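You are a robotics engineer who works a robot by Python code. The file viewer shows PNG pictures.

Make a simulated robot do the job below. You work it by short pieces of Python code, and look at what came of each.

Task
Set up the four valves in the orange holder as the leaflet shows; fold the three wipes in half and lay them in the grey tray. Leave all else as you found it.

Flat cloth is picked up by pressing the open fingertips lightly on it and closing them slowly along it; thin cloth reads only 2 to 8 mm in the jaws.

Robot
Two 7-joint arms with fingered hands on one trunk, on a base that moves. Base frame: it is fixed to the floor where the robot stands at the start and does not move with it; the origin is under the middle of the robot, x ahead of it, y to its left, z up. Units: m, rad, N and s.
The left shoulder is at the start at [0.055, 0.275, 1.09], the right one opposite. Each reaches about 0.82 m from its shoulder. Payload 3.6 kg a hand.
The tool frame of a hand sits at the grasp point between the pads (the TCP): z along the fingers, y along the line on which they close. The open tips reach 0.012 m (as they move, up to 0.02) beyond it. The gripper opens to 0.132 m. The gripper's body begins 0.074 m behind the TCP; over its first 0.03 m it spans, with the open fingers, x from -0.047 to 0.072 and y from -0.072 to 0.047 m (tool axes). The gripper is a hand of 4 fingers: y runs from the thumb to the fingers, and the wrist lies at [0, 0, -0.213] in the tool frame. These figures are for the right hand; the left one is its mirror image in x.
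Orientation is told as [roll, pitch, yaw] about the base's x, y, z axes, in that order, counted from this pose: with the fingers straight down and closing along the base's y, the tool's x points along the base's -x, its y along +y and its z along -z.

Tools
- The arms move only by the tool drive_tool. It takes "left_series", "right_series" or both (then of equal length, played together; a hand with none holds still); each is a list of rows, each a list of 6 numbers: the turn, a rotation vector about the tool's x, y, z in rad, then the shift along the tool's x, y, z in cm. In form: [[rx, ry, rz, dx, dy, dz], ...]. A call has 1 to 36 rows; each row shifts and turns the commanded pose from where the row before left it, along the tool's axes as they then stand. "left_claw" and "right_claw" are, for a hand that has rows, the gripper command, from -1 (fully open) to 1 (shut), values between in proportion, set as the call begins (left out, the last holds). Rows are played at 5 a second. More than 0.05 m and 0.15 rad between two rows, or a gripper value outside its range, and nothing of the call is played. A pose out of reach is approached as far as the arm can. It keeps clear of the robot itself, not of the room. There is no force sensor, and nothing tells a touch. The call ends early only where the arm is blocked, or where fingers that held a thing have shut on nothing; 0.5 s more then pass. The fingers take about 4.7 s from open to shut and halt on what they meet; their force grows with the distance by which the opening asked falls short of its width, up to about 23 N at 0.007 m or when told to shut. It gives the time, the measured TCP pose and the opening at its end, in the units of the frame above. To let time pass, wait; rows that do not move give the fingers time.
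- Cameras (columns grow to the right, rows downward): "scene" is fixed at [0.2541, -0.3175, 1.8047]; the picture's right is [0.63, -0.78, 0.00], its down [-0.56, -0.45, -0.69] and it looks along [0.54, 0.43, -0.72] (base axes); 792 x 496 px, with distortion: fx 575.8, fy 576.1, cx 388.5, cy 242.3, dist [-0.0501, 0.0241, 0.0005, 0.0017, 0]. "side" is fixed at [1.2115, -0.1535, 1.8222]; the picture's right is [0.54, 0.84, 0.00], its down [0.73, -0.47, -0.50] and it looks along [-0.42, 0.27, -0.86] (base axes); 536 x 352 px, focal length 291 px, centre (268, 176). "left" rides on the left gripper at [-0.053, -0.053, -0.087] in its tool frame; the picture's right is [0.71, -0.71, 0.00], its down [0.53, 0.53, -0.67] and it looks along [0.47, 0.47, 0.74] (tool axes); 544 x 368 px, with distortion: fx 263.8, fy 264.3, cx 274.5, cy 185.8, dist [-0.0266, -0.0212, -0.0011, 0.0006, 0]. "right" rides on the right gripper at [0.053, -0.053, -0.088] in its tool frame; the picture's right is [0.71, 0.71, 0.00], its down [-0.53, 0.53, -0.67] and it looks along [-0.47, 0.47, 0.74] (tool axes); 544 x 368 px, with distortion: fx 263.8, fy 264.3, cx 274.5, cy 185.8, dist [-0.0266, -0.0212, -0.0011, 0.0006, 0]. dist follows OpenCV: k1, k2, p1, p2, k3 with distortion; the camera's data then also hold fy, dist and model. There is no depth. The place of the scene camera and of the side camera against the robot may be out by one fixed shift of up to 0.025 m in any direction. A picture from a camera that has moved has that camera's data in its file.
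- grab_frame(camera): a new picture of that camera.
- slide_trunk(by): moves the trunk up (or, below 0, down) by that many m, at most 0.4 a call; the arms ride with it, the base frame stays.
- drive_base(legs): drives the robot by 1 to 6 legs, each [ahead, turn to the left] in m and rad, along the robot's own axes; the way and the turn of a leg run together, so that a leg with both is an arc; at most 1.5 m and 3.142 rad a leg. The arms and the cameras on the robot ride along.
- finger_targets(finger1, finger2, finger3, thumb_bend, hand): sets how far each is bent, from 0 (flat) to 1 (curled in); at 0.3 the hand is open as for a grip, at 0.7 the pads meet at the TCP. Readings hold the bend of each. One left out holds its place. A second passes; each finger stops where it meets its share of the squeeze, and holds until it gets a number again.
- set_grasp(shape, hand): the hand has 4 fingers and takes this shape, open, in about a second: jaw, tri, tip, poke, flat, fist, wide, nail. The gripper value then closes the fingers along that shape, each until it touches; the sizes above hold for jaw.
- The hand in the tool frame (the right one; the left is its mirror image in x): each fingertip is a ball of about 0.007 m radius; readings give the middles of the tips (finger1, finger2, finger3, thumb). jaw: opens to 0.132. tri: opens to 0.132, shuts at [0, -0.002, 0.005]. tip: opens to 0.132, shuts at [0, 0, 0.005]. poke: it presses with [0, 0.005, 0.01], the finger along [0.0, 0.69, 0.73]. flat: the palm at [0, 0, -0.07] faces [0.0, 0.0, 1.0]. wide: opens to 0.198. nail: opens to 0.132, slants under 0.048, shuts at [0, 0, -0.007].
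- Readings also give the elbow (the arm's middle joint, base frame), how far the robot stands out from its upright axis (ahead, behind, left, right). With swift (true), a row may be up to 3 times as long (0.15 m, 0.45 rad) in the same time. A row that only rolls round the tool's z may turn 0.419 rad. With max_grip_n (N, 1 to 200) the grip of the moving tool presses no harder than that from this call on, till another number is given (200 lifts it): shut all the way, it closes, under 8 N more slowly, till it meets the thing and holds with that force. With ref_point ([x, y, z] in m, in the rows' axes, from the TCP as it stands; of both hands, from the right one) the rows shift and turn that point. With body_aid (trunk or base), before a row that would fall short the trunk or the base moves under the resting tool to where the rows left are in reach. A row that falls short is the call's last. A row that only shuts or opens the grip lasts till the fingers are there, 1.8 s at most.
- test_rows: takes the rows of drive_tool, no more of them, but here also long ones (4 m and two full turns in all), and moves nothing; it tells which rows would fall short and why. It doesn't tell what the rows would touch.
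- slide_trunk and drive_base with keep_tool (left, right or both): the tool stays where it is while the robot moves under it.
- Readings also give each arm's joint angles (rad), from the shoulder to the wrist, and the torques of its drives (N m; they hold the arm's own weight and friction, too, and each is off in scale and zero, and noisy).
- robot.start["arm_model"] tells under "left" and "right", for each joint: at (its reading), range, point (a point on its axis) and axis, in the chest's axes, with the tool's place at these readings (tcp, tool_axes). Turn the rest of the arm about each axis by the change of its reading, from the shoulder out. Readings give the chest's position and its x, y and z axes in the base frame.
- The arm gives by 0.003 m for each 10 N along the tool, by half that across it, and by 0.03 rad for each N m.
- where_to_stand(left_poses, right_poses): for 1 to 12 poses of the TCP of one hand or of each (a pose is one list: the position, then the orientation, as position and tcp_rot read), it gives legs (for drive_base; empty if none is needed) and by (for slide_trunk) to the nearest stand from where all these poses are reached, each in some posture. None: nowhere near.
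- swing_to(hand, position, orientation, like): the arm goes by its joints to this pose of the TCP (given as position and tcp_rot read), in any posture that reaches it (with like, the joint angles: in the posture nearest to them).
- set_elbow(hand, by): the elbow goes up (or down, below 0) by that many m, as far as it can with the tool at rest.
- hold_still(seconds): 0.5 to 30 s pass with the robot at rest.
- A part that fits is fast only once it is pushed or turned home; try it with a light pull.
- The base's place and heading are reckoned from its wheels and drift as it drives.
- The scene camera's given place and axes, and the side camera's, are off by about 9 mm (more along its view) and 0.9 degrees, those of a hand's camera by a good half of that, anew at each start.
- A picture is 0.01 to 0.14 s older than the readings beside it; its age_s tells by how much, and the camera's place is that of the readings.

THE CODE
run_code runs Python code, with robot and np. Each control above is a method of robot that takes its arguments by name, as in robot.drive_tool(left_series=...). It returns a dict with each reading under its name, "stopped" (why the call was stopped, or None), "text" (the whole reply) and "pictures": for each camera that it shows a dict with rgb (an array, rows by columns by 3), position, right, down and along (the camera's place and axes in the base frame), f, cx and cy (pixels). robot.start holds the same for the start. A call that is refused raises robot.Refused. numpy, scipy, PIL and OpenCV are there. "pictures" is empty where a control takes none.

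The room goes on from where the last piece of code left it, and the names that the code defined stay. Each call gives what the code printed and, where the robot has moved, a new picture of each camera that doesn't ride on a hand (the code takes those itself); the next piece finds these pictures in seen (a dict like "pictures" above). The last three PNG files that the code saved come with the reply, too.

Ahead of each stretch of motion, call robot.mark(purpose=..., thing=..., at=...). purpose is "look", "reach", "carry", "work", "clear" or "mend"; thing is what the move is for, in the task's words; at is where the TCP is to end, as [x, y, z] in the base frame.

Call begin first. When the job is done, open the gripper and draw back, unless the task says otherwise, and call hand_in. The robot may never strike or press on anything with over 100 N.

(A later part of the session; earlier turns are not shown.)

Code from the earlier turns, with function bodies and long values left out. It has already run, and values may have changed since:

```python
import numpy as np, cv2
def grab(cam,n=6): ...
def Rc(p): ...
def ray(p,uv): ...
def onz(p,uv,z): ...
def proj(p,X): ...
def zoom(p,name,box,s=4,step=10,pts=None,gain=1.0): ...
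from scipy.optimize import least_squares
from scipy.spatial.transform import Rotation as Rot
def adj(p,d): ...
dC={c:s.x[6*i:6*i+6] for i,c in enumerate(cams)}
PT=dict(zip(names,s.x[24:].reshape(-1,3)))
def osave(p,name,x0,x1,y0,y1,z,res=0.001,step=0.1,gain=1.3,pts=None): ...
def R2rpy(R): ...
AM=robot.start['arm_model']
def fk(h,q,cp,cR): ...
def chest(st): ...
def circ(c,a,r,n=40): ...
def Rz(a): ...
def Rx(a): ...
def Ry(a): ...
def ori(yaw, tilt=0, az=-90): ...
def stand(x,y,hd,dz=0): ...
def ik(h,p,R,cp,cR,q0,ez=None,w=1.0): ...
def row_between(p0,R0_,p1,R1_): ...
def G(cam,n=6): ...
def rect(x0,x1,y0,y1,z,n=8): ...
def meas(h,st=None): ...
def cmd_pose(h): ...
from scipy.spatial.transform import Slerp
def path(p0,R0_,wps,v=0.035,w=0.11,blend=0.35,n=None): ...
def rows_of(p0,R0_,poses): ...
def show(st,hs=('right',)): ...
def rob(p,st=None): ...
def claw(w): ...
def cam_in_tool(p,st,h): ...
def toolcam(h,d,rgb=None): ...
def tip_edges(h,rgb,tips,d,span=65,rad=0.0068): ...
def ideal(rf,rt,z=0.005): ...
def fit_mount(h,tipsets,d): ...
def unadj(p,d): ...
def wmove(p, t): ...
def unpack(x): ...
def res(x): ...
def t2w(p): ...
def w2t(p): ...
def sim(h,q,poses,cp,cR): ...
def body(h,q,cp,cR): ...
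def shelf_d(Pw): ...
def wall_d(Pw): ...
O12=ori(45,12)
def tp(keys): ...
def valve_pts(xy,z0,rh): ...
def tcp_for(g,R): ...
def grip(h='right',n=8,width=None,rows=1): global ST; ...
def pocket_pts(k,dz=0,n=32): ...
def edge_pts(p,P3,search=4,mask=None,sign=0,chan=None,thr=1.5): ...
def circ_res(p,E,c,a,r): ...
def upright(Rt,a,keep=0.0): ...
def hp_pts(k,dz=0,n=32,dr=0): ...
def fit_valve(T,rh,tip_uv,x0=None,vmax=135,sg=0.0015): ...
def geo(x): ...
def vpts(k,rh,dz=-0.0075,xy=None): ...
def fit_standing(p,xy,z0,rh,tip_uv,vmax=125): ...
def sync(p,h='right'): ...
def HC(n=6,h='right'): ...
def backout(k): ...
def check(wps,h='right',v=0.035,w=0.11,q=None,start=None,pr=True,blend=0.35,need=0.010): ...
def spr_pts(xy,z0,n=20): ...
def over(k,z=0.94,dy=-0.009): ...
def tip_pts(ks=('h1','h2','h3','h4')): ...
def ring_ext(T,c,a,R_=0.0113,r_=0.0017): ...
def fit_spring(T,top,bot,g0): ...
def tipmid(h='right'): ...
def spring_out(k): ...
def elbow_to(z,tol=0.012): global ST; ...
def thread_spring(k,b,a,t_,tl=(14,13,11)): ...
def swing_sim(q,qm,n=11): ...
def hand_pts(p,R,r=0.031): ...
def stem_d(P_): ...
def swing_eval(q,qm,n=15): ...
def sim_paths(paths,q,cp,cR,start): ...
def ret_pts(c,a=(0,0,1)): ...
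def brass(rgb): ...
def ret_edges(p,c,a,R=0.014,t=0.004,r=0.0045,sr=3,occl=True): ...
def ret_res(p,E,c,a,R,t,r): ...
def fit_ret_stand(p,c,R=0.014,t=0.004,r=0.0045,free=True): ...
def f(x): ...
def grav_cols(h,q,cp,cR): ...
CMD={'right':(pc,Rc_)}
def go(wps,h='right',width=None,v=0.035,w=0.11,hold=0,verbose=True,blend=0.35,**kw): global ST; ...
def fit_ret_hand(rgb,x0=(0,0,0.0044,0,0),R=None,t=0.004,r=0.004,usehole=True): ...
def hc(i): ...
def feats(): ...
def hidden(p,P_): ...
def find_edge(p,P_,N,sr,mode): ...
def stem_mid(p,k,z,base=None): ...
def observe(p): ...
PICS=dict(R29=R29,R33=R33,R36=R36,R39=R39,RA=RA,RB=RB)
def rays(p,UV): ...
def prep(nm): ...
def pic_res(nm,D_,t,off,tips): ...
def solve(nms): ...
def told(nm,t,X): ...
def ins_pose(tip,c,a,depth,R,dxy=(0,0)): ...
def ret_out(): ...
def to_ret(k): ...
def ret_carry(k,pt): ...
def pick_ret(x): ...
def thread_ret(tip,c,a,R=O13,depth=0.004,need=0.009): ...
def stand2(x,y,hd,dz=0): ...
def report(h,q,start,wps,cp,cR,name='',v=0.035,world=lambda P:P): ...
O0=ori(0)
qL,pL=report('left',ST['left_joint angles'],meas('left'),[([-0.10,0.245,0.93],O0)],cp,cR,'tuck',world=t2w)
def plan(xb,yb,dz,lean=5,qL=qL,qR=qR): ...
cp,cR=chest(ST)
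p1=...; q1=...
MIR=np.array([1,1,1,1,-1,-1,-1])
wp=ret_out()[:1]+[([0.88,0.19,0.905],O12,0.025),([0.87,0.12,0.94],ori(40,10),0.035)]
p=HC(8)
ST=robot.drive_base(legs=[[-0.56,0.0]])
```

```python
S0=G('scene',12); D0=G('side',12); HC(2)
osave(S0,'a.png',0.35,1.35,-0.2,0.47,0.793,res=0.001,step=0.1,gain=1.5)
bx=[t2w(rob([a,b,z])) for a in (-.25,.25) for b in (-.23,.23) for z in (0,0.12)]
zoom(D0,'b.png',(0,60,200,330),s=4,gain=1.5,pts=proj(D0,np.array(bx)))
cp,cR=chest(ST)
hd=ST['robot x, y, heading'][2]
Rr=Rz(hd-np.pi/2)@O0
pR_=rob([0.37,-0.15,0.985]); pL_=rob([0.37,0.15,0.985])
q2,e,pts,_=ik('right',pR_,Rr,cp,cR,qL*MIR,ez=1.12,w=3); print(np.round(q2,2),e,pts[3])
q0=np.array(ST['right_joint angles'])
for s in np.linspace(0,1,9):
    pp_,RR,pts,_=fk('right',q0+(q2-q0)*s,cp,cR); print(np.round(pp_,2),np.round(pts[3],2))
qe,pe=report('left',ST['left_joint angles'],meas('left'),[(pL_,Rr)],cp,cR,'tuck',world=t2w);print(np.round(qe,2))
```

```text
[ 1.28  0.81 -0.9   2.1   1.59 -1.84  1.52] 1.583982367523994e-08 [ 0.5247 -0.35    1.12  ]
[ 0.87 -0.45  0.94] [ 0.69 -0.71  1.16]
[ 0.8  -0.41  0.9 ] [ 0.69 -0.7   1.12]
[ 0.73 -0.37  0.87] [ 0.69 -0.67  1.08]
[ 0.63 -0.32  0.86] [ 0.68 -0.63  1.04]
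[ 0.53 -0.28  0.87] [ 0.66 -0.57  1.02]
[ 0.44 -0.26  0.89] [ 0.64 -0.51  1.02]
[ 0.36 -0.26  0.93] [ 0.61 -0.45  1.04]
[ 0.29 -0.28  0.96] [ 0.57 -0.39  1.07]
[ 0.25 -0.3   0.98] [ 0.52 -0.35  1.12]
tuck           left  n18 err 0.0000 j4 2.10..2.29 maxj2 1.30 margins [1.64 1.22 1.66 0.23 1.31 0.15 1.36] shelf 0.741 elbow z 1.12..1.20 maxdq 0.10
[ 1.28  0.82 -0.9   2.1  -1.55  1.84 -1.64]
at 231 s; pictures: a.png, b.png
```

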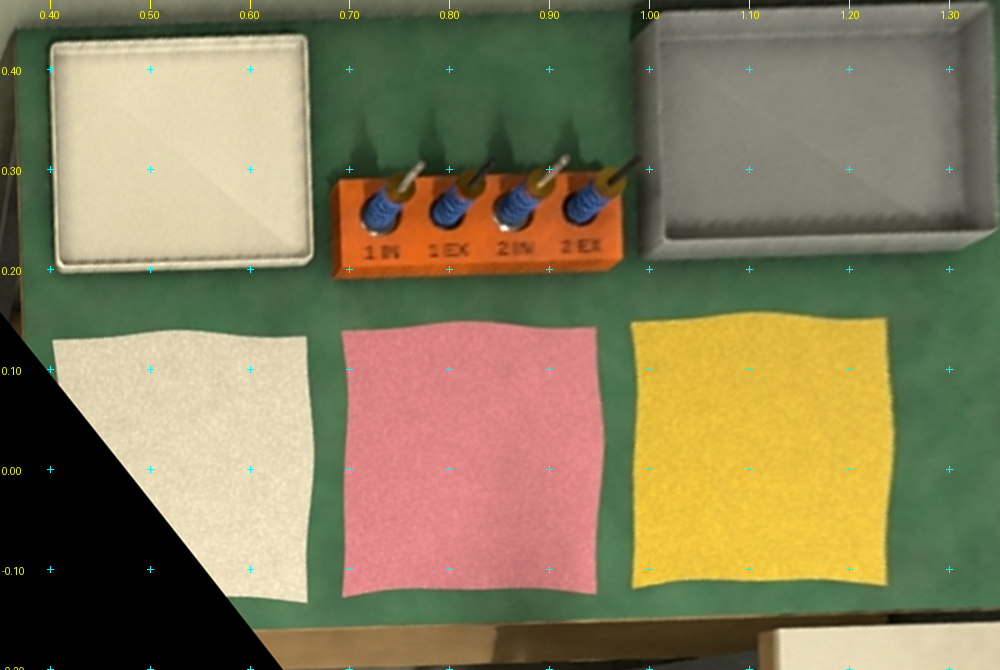

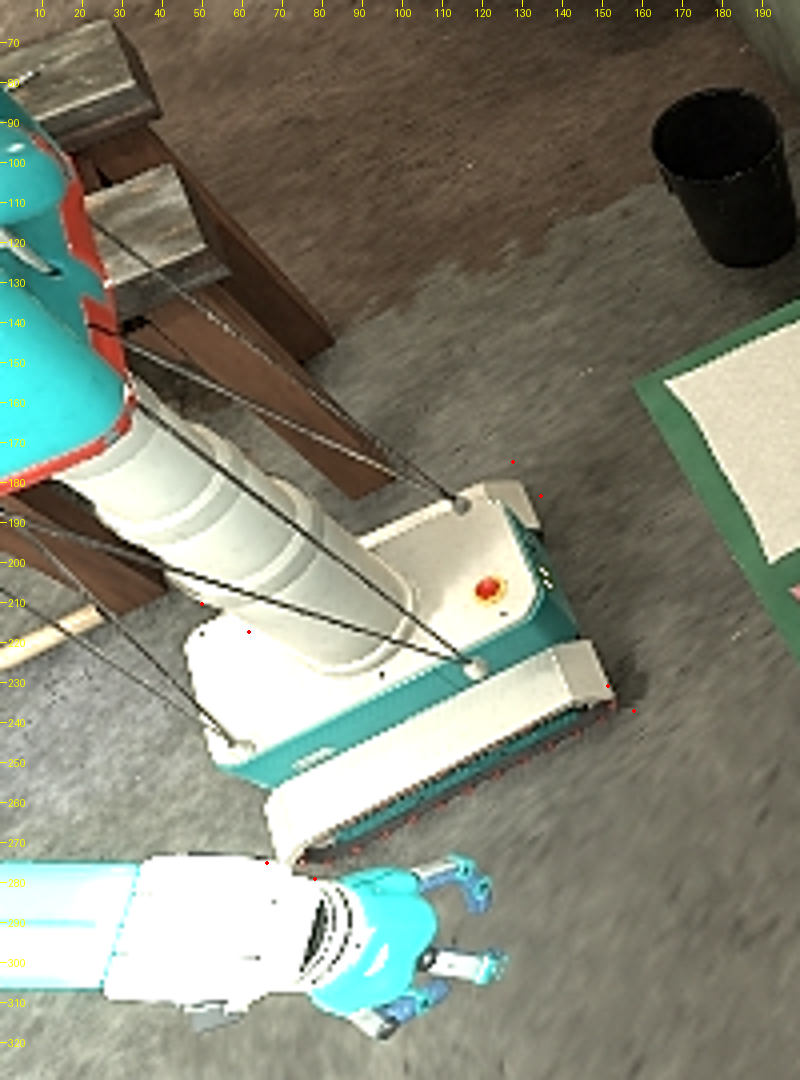

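```python
robot.mark(purpose='reach',thing='wipes',at=[float(x) for x in pR_])
ST=robot.swing_to(hand='right',position=[float(x) for x in pR_],orientation=[float(x) for x in R2rpy(Rr)],like=[float(x) for x in q2])
print(ST['stopped'],ST['clock'],ST['right_joint angles'],ST['right_position'],ST['right_elbow'])
CMD['left']=cmd_pose('left'); CMD['right']=cmd_pose('right')
robot.mark(purpose='reach',thing='wipes',at=[float(x) for x in pL_])
go([(pL_,Rr)],h='left',w=0.14)
ST=robot.slide_trunk(by=-0.07)
print(ST['stopped'],ST['clock'],ST['chest position'],ST['chest axes'],ST['left_position'],ST['right_position'],ST['stands out'],ST['trunk travel left (down, up)'])
```

```text
None 235.3 [1.281, 0.812, -0.901, 2.103, 1.592, -1.845, 1.517] [0.25, -0.3016, 0.9849] [0.5239, -0.35, 1.121]
15 rows; t 239.1 None err mm [0.4 0.5 0.9] pos [-0.0496 -0.2978  0.9859] w 0.1318 elbow [-0.3319, -0.345, 1.1581] q [1.401, 0.89, -1.049, 2.101, -1.48, 1.707, -1.644] tau [12.06, 4.26, 6.22, 0.4]
None 240.5 [0.0975, -0.6539, 1.0669] [[0.0091, 0.9977, -0.0665], [-1.0, 0.0091, 0.0001], [0.0007, 0.0665, 0.9978]] [-0.0502, -0.2982, 0.9159] [0.2504, -0.3019, 0.9157] [0.45, 0.26, 0.5, 0.5] [-0.344, 0.332]
at 240 s; pictures: scene, side
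```

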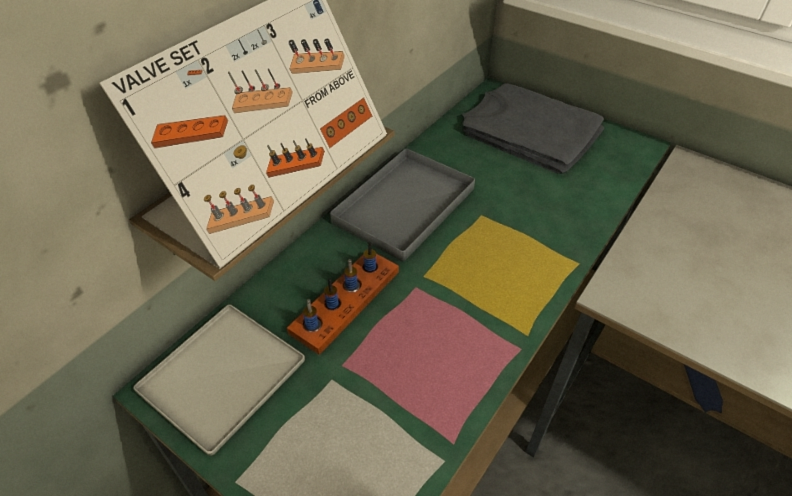

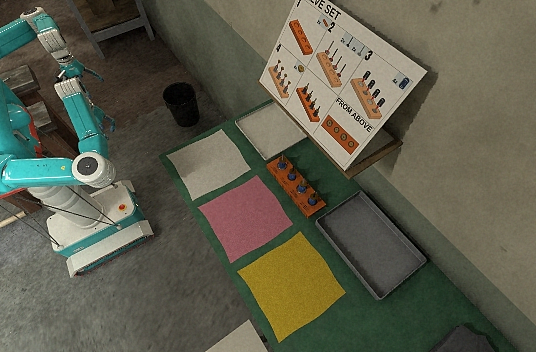

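```python
robot.mark(purpose='reach',thing='wipes',at=[0.82,-0.04,0.915])
ST=robot.drive_base(legs=[[0.12,-1.545],[0.40,0.0]])
print(ST['stopped'],ST['robot x, y, heading'],ST['stands out'],ST['clock'])
S=G('scene',6);D=G('side',6);PL=HC(4,'left');PR=HC(4,'right')
bx=[t2w(rob([a,b,z])) for a in (-.25,.25) for b in (-.23,.23) for z in (0,0.12)]
zoom(D,'b.png',(0,100,300,352),s=3,gain=1.5,pts=proj(D,np.array(bx)))
zoom(PL,'a.png',(0,0,544,368),s=2,gain=1.3)
```

```text
None [0.5643, -0.5326, 0.005] [0.45, 0.26, 0.49, 0.5] 247.4
at 247 s; pictures: scene, side, b.png, a.png
```

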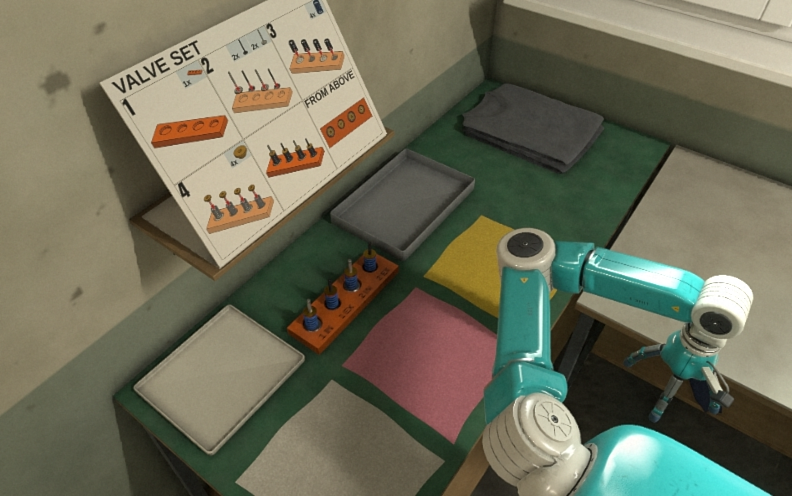

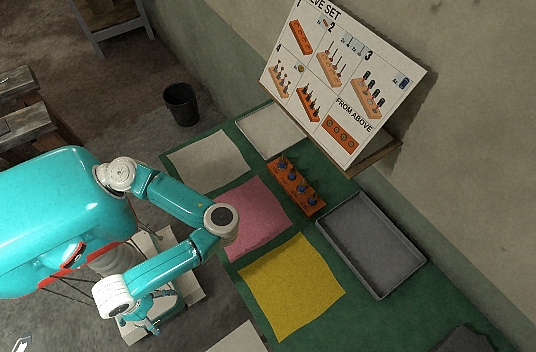

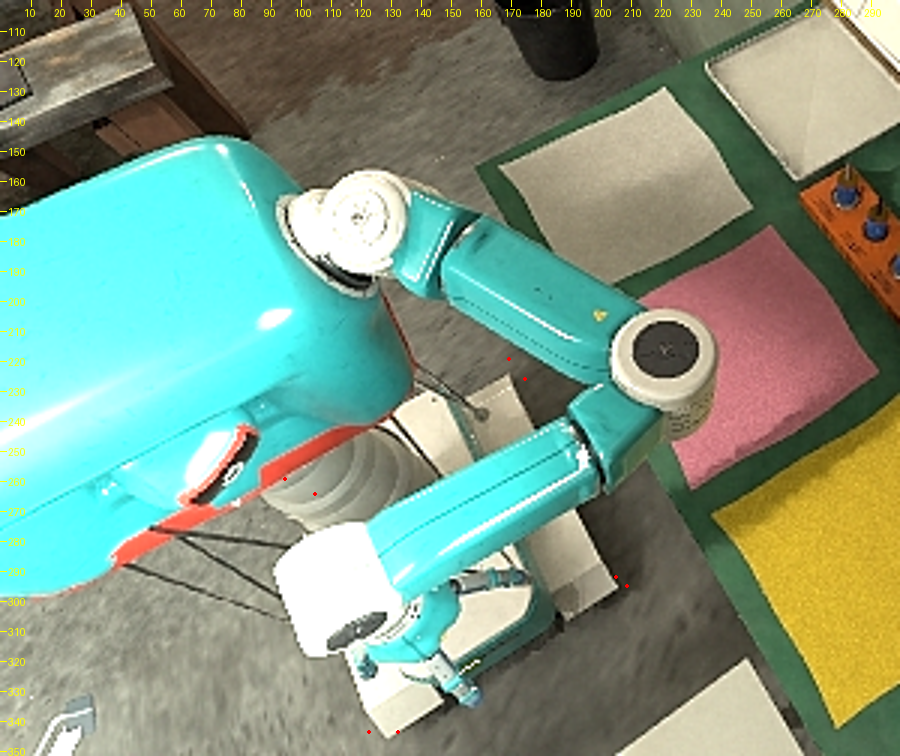

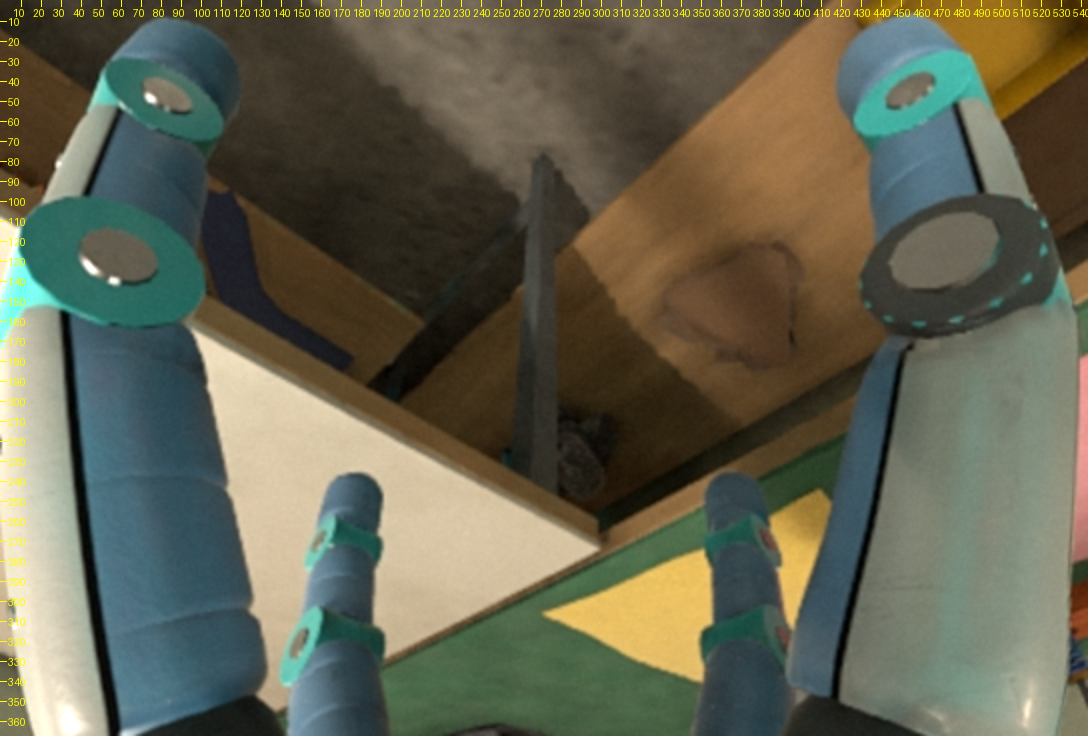

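```python
print('yB told',onz(PL,(271.5,306.5),0.793),'true',PT['yB']); print('yD told',onz(PL,(411,244),0.793),'true',PT['yD'])
print('leg foot',onz(PL,(271,77),0.0))
d=(PT['yD']-onz(PL,(411,244),0.793)); print(d)
P2=dict(PL);P2['position']=np.array(PL['position'])+d
# plane of the shelf edge as seen by the scene camera
o,v1=ray(S0,(471,495));_,v2=ray(S0,(571,334));n=np.cross(v1,v2)
for uv in [(410,10),(350,62),(290,118)]:
    oo,vv=ray(P2,uv); t=((o-oo)@n)/(vv@n); print(np.round(oo+t*vv,3))
for nm,uv,z in (('FL guard',(206,295),0.10),('RL guard',(170,225),0.10),('FR guard',(129,345),0.10)):
    print(nm,[np.round(onz(D,uv,zz),3) for zz in (0.06,0.1,0.14)])
```

```text
yB told [ 1.2101 -0.1137  0.793 ] true [ 1.2361 -0.1151  0.7929]
yD told [ 0.9548 -0.1137  0.793 ] true [ 0.982  -0.1184  0.7929]
leg foot [ 1.1342 -0.1998  0.    ]
[ 0.0272 -0.0047 -0.0001]
[ 0.741 -0.14   0.243]
[ 0.92  -0.132  0.222]
[ 1.153 -0.124  0.223]
FL guard [array([ 0.833, -0.309,  0.06 ]), array([ 0.842, -0.305,  0.1  ]), array([ 0.85 , -0.302,  0.14 ])]
RL guard [array([ 0.336, -0.315,  0.06 ]), array([ 0.356, -0.311,  0.1  ]), array([ 0.376, -0.307,  0.14 ])]
FR guard [array([ 0.835, -0.758,  0.06 ]), array([ 0.844, -0.744,  0.1  ]), array([ 0.853, -0.73 ,  0.14 ])]
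at 247 s; pictures: none, as the robot has not moved
```

```python
ST=robot.drive_base(legs=[[0.10,0.0],[0.11,1.575]])
print(ST['stopped'],ST['robot x, y, heading'],ST['stands out'],ST['clock'])
S=G('scene',6);D=G('side',6);PL=HC(4,'left');PR=HC(4,'right')
zoom(PL,'a.png',(0,0,544,368),s=2,gain=1.3)
zoom(PR,'b.png',(0,0,544,368),s=2,gain=1.3)
```

```text
None [0.8042, -0.4602, 1.562] [0.45, 0.26, 0.5, 0.5] 253.1
at 253 s; pictures: scene, side, a.png, b.png
```

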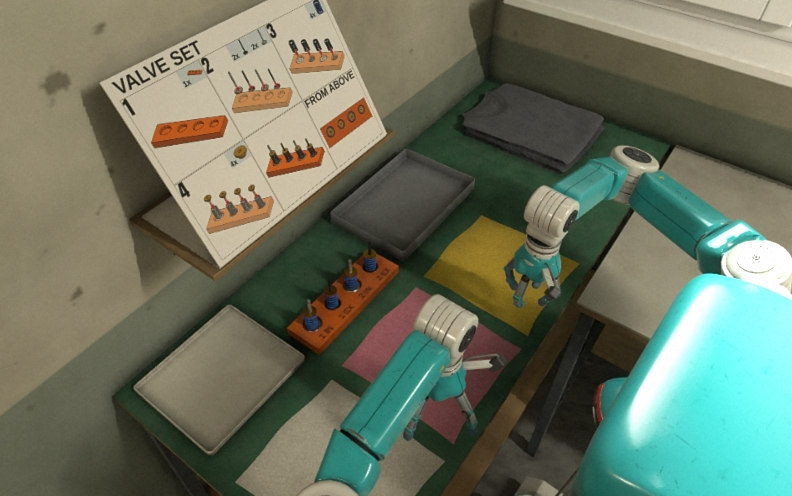

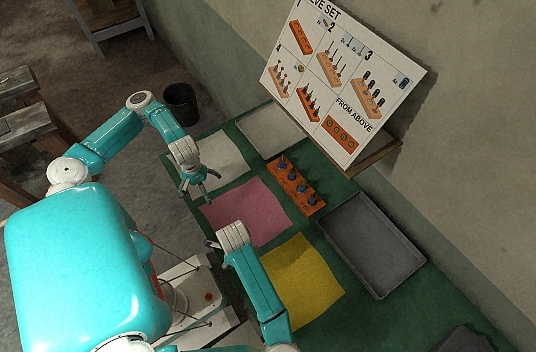

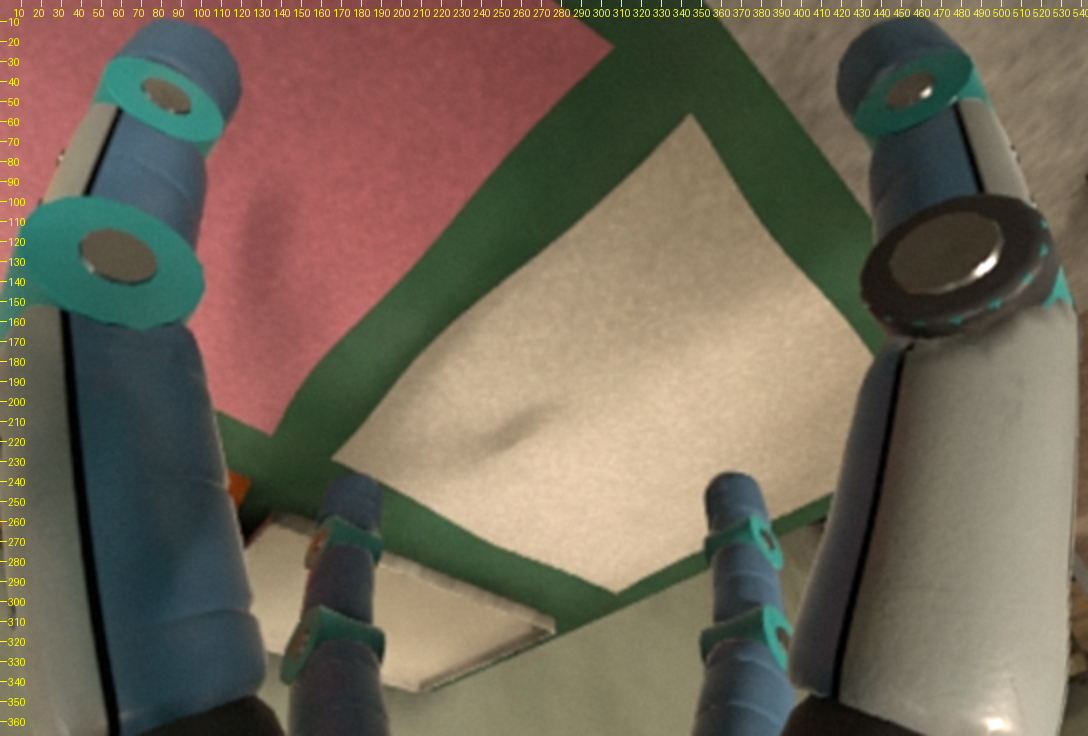

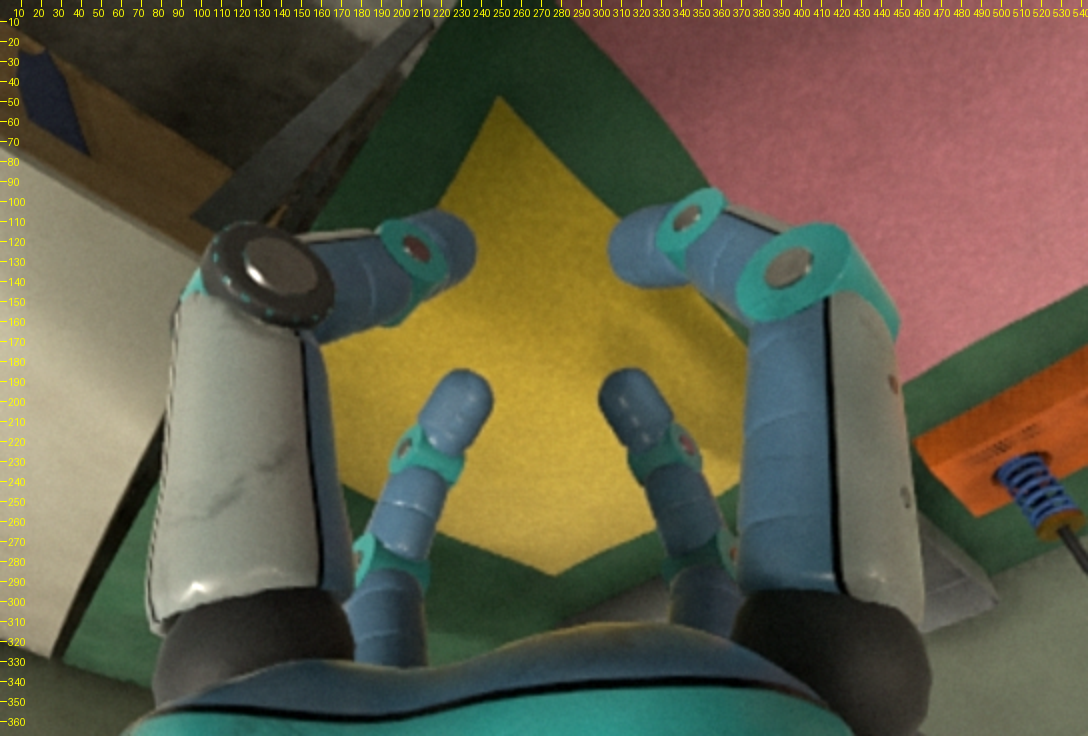

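```python
for P_,k,uv in ((PL,'pD',(306.5,22.5)),(PL,'wB',(344.5,56)),(PL,'pC',(135.5,217)),(PL,'wA',(165,229)),(PL,'wC',(308,296.5)),(PR,'yD',(249,47)),(PR,'yA',(276.5,287.5))):
    t_=onz(P_,uv,0.795); print(k,np.round(t_,4),np.round(PT[k]-t_,4))
print(PL['position'],PR['position'])
```

```text
pD [ 0.6705 -0.1355  0.795 ] [ 0.0213  0.0088 -0.0023]
wB [ 0.6353 -0.1406  0.795 ] [ 0.0218  0.0087 -0.002 ]
pC [0.666  0.1287 0.795 ] [ 0.0252  0.0109 -0.0021]
wA [0.6307 0.1241 0.795 ] [ 0.0254  0.0098 -0.0021]
wC [0.3763 0.1181 0.795 ] [ 0.0261  0.0131 -0.002 ]
yD [ 0.9533 -0.1218  0.795 ] [ 0.0287  0.0034 -0.0021]
yA [1.1998 0.1471 0.795 ] [ 0.036   0.0051 -0.0021]
[ 0.7095 -0.145   0.9957] [ 0.9031 -0.1468  1.0044]
at 253 s; pictures: none, as the robot has not moved
```

```python
ST=robot.drive_base(legs=[[0.04,0.0]])
print(ST['stopped'],ST['robot x, y, heading'],ST['stands out'],ST['clock'])
for h in ('left','right'):
    ST=robot.set_grasp(shape='tip',hand=h)
    print(ST['stopped'],ST['clock'],ST[h+'_bend'],ST[h+'_fingertips'],ST[h+'_grip_width'])
S=G('scene',8);D=G('side',8);PL=HC(8,'left');PR=HC(8,'right')
CMD['left']=cmd_pose('left'); CMD['right']=cmd_pose('right')
zoom(PL,'a.png',(0,0,544,368),s=2,gain=1.3)
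zoom(PR,'b.png',(0,0,544,368),s=2,gain=1.3)
```

```text
None [0.8003, -0.4235, 1.562] [0.45, 0.26, 0.5, 0.49] 254.4
None 255.3 [0.08, 0.3, 0.07, 0.26] [[-0.094, -0.0005, -0.0074], [-0.0002, 0.0728, 0.0051], [0.095, -0.0006, -0.0077], [0.0, -0.0732, 0.005]] 0.1318
None 256.2 [0.09, 0.31, 0.08, 0.32] [[0.0917, 0.0003, -0.0059], [0.001, 0.0721, 0.0063], [-0.0933, 0.0004, -0.0072], [0.0, -0.0725, 0.0055]] 0.1288
at 256 s; pictures: scene, side, a.png, b.png
```

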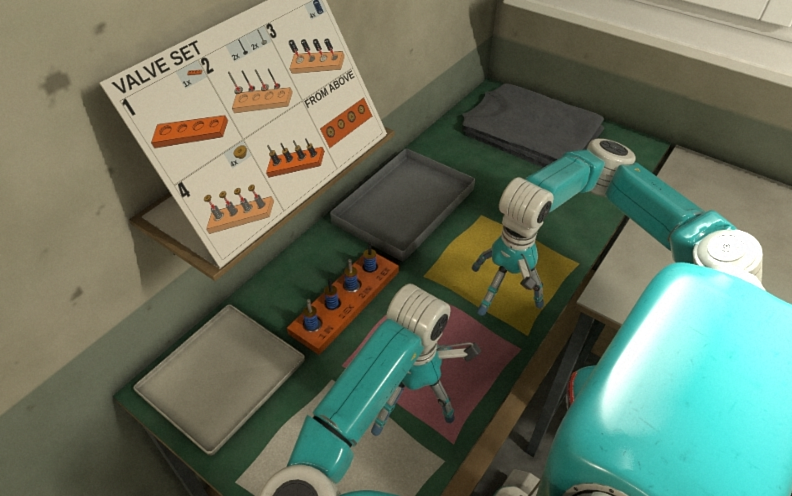

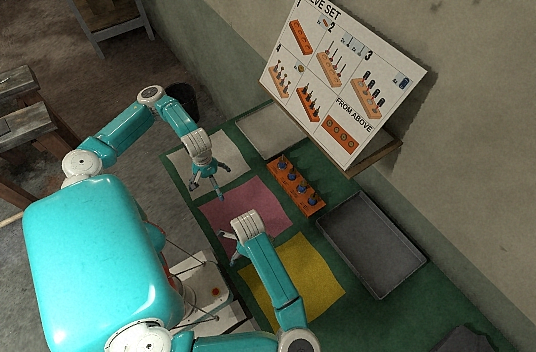

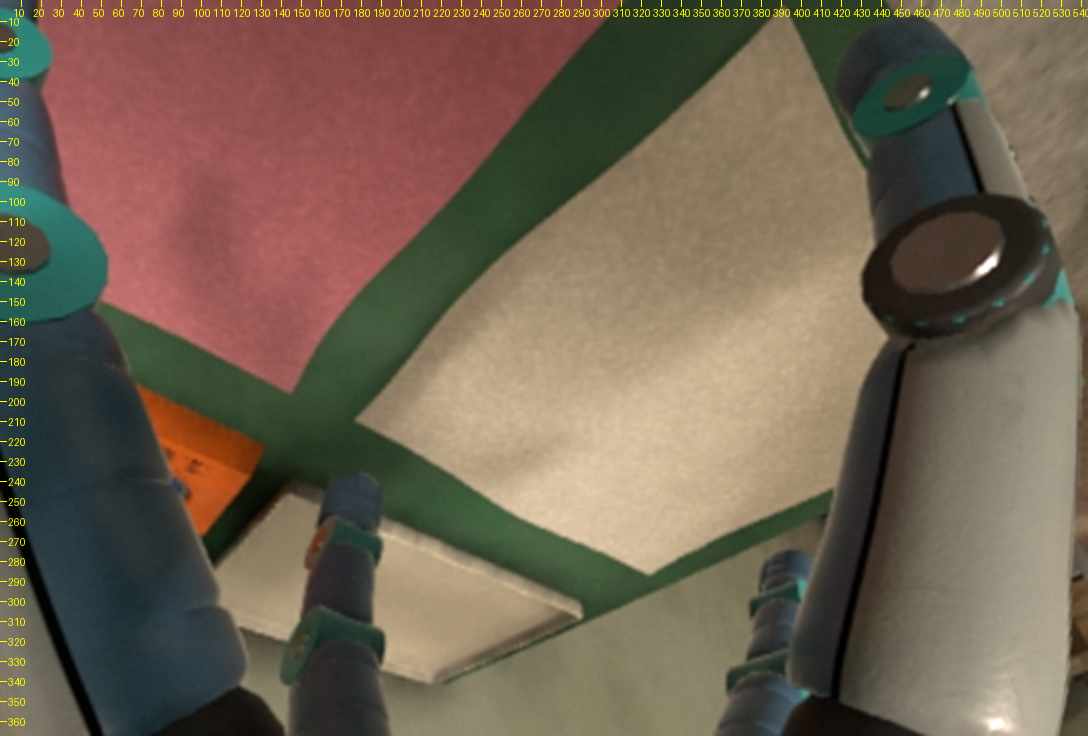

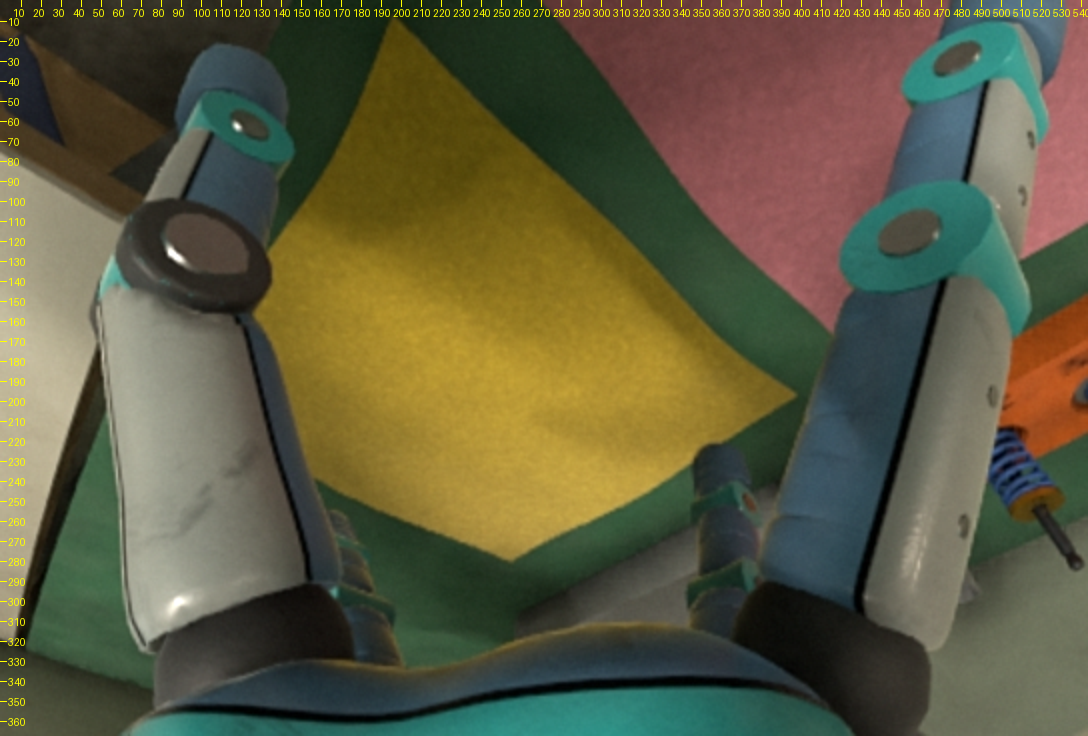

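```python
PL=HC(8,'left');PR=HC(8,'right')
print(ST['left_fingertips'],ST['right_fingertips'],ST['right_bend'])
obsL=[('pC',(145.5,196)),('wA',(177,209.5)),('wC',(324,287)),('wB',(392.5,8))]
obsR=[('yD',(196.5,6)),('yA',(255.5,280)),('yC',(398.5,197))]
for P_,ob,h in ((PL,obsL,'left'),(PR,obsR,'right')):
    def f(x):
        r=[]
        for k,uv in ob:
            X=(PT[k]-np.array([0.82,-0.05,0]))@Rz(x[3])+np.array([0.82,-0.05,0])-x[:3]
            r+=list(proj(P_,X)-uv)
        return r
    s=least_squares(f,[0.025,0.005,0,0]); print(h,np.round(s.x,4),np.round(s.fun,1))
print(dC)
zoom(PR,'b.png',(0,0,544,368),s=2,gain=1.3,pts=proj(PR,meas('right')[0]+np.array(ST['right_fingertips'])@meas('right')[1].T))
zoom(PL,'a.png',(0,0,544,368),s=2,gain=1.3,pts=proj(PL,meas('left')[0]+np.array(ST['left_fingertips'])@meas('left')[1].T))
```

```text
[[-0.0957, -0.0004, -0.0093], [-0.0002, 0.0728, 0.0051], [0.0956, 0.0001, -0.0085], [0.0, -0.0732, 0.005]] [[0.0917, 0.0003, -0.0059], [0.001, 0.0721, 0.0063], [-0.0933, 0.0004, -0.0072], [0.0, -0.0725, 0.0055]] [0.09, 0.31, 0.08, 0.32]
left [ 0.0223  0.0083 -0.0002  0.0046] [ 0.7  0.6  0.6  0.3 -1.7  0.1 -0.  -0.6]
right [ 0.0269  0.0066  0.001  -0.0097] [ 0.1 -0.   0.   0.3 -0.2 -0.2]
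{'S': array([0.005 , 0.0098, 0.0209, 0.0026, 0.0076, 0.0091]), 'D': array([ 0.0136,  0.0033,  0.0023, -0.0071, -0.0005, -0.0018]), 'L': array([-0.0018, -0.0054,  0.0063,  0.0036,  0.0011, -0.0011]), 'R': array([ 0.0007,  0.0026, -0.0001, -0.0052,  0.    ,  0.0089])}
at 256 s; pictures: b.png, a.png
```

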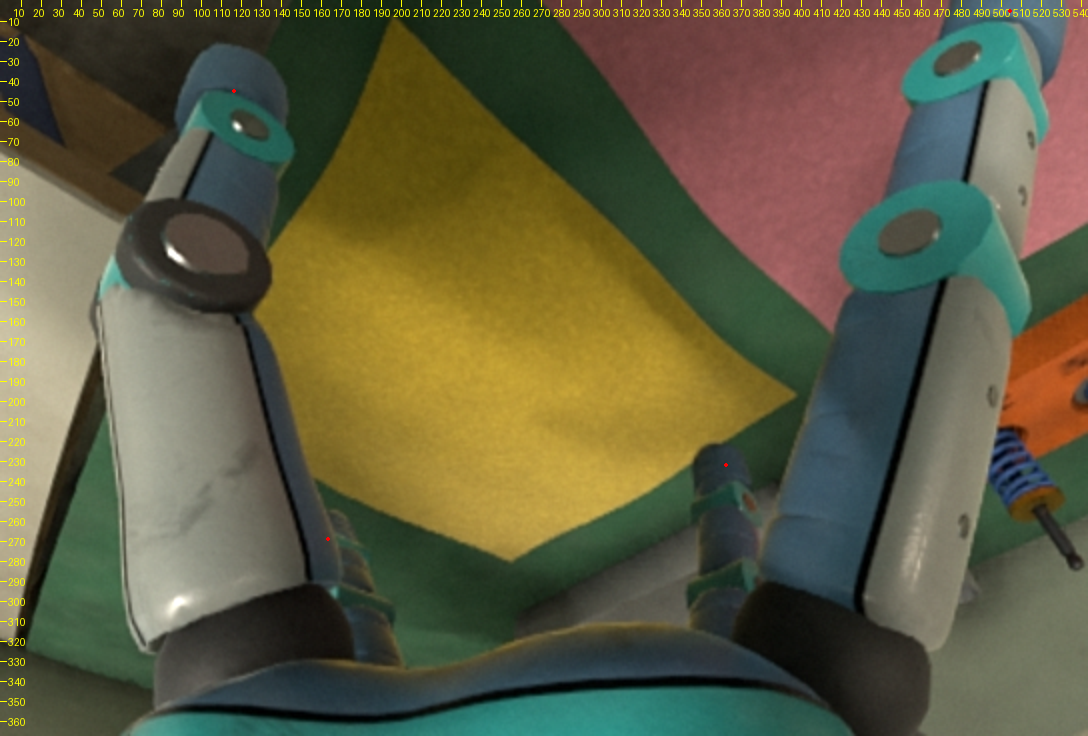

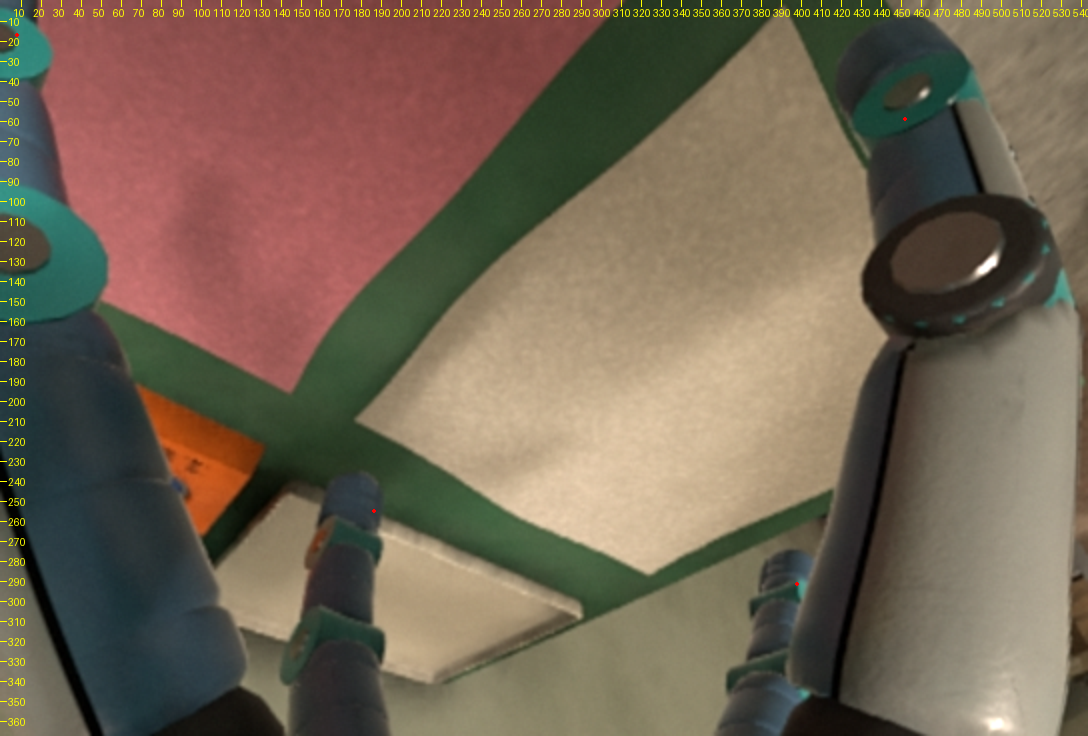

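```python
rawL=grab('left',8); sync(rawL,'left'); pl,Rl=meas('left')
ftobs=[((0,-0.0732,0.005),(448,32)),((0,0.0728,0.005),(174.5,246.5)),((0.0727,0,0.0045),(366.5,246.5)),((-0.0731,0,0.005),(89,33)),((0.0956,0,-0.0085),(396,283))]
C0=np.array([0.82,-0.05,0])
def f(x):
    P_=adj(rawL,x[:6]); r=[]
    for X,uv in ftobs: r+=list((proj(P_,pl+Rl@np.array(X))-uv)/1.5)
    for k,uv in obsL: r+=list((proj(P_,(PT[k]-C0)@Rz(x[9])+C0-x[6:9])-uv)/0.7)
    r+=list(x[:3]/0.005)+list(x[3:6]/0.009)+[(x[9]+0.011)/0.006]+list((x[6:9]-[0.026,0.006,0])/0.005)
    return r
s=least_squares(f,np.r_[np.zeros(6),0.025,0.005,0,-0.01]); print(np.round(s.x,4),np.round(s.fun,1))
```

```text
[ 0.0027 -0.0001  0.0109 -0.0012 -0.     -0.0046  0.0304  0.0042 -0.0016 -0.0005] [ 0.2 -0.   0.9 -0.5 -0.4  0.5  0.3 -0.4 -1.3  0.9  1.   1.2  0.9  0.7 -2.  -0.2 -0.3 -1.2  0.5 -0.   2.2 -0.1 -0.  -0.5  1.8  0.9 -0.4 -0.3]
at 256 s; pictures: none, as the robot has not moved
```

```python
dC['L']=s.x[:6].copy()
REG=dict(c=C0,t=np.array([0.028,0.005,0.0]),yaw=-0.008)
OFFH={'left':np.array([0.002,-0.001,-0.0016]),'right':np.array([-0.001,0.0016,0.001])}
def TL(p,h): return w2t(np.array(p,float))-OFFH[h]      # world -> told, for one hand
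def WL(p,h): return t2w(np.array(p,float)+OFFH[h])
def path2(starts,wps,v=0.035,w=0.11,blend=0.35):
    """wps: list of ({hand:(p,R)}, v); both hands keep step"""
    hs=list(starts); Ps={h:[np.array(starts[h][0],float)]+[np.array(x[0][h][0],float) for x in wps] for h in hs}; Rs={h:[starts[h][1]]+[x[0][h][1] for x in wps] for h in hs}
    dur=[max([1e-3]+[max(np.linalg.norm(Ps[h][i+1]-Ps[h][i])/(x[1] or v),np.linalg.norm(Rot.from_matrix(Rs[h][i].T@Rs[h][i+1]).as_rotvec())/w) for h in hs]) for i,x in enumerate(wps)]
    T=np.r_[0,np.cumsum(dur)]; tot=T[-1]; hw=min(1.5,max(0.5,tot*0.25))*(blend/0.35); N=max(1,int(np.ceil(tot+2*hw)))
    ker=np.linspace(-hw,hw,21); wt=1-np.abs(ker)/(hw*1.05+1e-9); wt/=wt.sum(); out={}
    for h in hs:
        sl=Slerp(T,Rot.from_matrix(Rs[h])); o=[]
        for t in np.linspace(-hw,tot+hw,N+1)[1:]:
            tt=np.clip(t+ker,0,tot); o.append((np.array([np.interp(tt,T,[q[k] for q in Ps[h]])@wt for k in range(3)]),sl(tt).mean(wt).as_matrix()))
        o[-1]=(Ps[h][-1],Rs[h][-1]); out[h]=o
    return out
def go2(wps,width=None,test=False,hold=0,blend=0.35,w=0.11,**kw):
    global ST
    hs=list(wps[0][0]); P=path2({h:CMD[h] for h in hs},wps,blend=blend,w=w)
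    a={h+'_series':rows_of(*CMD[h],P[h])+[[0.]*6]*hold for h in hs}
    if test:
        cp,cR=chest(ST)
        for h in hs:
            qs=np.array(sim(h,ST[h+'_joint angles'],P[h],cp,cR)); lim=np.array(AM[h]['range'])
            sh=min(shelf_d(t2w(P_)).min()-r_ for qq in qs for k,(P_,r_) in body(h,qq,cp,cR).items())
            print(h,len(qs),'rows margins',np.round(np.minimum(qs-lim[:,0],lim[:,1]-qs).min(0),2),'maxj2 %.2f minj4 %.2f shelf %.3f'%(qs[:,1].max(),qs[:,3].min(),sh))
        print(robot.test_rows(**a)['text'][:700]); return
    if width is not None:
        for h in hs:
            ww=width.get(h) if isinstance(width,dict) else width
            if ww is not None: a[h+'_claw']=claw(ww)
    a.update(kw); ST=robot.drive_tool(**a); HC(3,hs[0])
    print(len(P[hs[0]]),'rows; t',ST['clock'],ST['stopped'])
    for h in hs:
        CMD[h]=P[h][-1] if ST['stopped'] is None else cmd_pose(h)
        state(h,P[h][-1][0])
def state(h,aim=None):
    aim=CMD[h][0] if aim is None else aim; ft=np.array(ST[h+'_fingertips'])
    print(' ',h,'err mm',np.round((meas(h)[0]-aim)*1000,1),'pos',meas(h)[0],'w',ST[h+'_grip_width'],'tips y',ft[[1,3],1],'z',ft[:,2],'tau',ST[h+'_joint torques'][:6],'q',np.round(ST[h+'_joint angles'],2))
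def midline(k,inset=0.018):
    l=(PT[k+'C']+PT[k+'D'])/2+[0.004+inset,0,0]; r=(PT[k+'A']+PT[k+'B'])/2+[0.006-inset,0,0]; return l,r
l,r=midline('p'); print(l,r)
OL=ori(0.8);OR=ori(0.8)
wp=[({'left':(TL(l+[0,0,0.055],'left'),OL),'right':(TL(r+[0,0,0.055],'right'),OR)},0.03)]
go2(wp,test=True)
```

```text
[0.7135 0.0065 0.7928] [0.9337 0.0099 0.7929]
left 6 rows margins [1.61 1.12 1.49 0.4  1.16 0.23 1.26] maxj2 0.86 minj4 1.88 shelf 0.204
right 6 rows margins [1.65 1.05 1.52 0.39 1.27 0.18 1.47] maxj2 0.83 minj4 1.83 shelf 0.209
every row is in reach
left fingertips at the last pose, as now bent (base frame): [[0.779, 0.003, 0.858], [0.682, 0.074, 0.844], [0.587, 0.0, 0.858], [0.684, -0.072, 0.844]]
right fingertips at the last pose, as now bent (base frame): [[0.814, 0.003, 0.853], [0.905, 0.076, 0.841], [0.999, 0.005, 0.854], [0.907, -0.068, 0.841]]
at 256 s; pictures: scene, side
```

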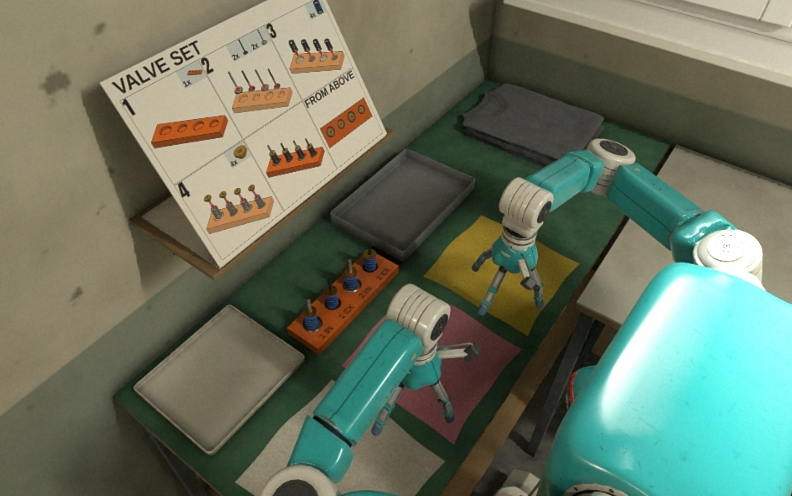

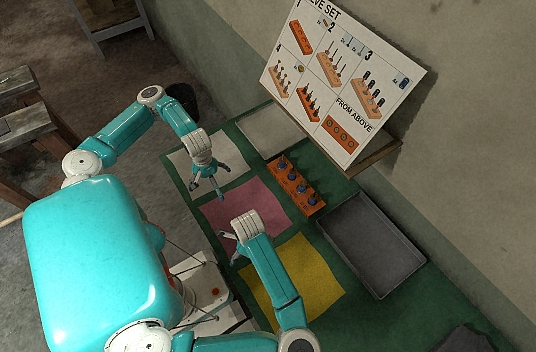

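```python
OL=ori(0.8,3,180);OR=ori(0.8,3,0)
wp=[({'left':(TL(l+[0,0,0.045],'left'),OL),'right':(TL(r+[0,0,0.045],'right'),OR)},0.015)]
robot.mark(purpose='reach',thing='pink wipe',at=[float(x) for x in TL(r+[0,0,0.011],'right')])
go2(wp,width=0.046,hold=5,max_grip_n=200)
PL=HC(8,'left');PR=HC(8,'right')
def marks(h,P_,extra=()):
    p,R=meas(h); ft=p+np.array(ST[h+'_fingertips'])@R.T
    return proj(P_,np.vstack([ft]+[TL(x,h) for x in extra]))
zoom(PL,'a.png',(0,0,544,368),s=2,gain=1.3,pts=marks('left',PL,[l,PT['pC'],PT['wA'],PT['wC']]))
zoom(PR,'b.png',(0,0,544,368),s=2,gain=1.3,pts=marks('right',PR,[r,PT['pA'],PT['yC'],PT['yA']]))
```

```text
11 rows; t 259.6 None
  left err mm [-0.2 -0.8  0.1] pos [0.6829 0.0006 0.8395] w 0.046 tips y [ 0.0299 -0.029 ] z [-0.0043  0.0045 -0.0065  0.0058] tau [14.08, 3.03, 6.83, 1.44, -0.27, 0.21] q [ 1.31  0.77 -1.12  1.91 -1.69  1.6  -1.75]
  right err mm [-0.2  0.2  0.3] pos [0.906  0.0042 0.8372] w 0.0449 tips y [ 0.0292 -0.0288] z [-0.0102  0.0048 -0.0076  0.0049] tau [12.72, 3.1, 5.03, 0.99, 0.15, 0.0] q [ 1.34  0.71 -1.14  1.85  1.45 -1.6   1.36]
at 260 s; pictures: scene, side, a.png, b.png
```

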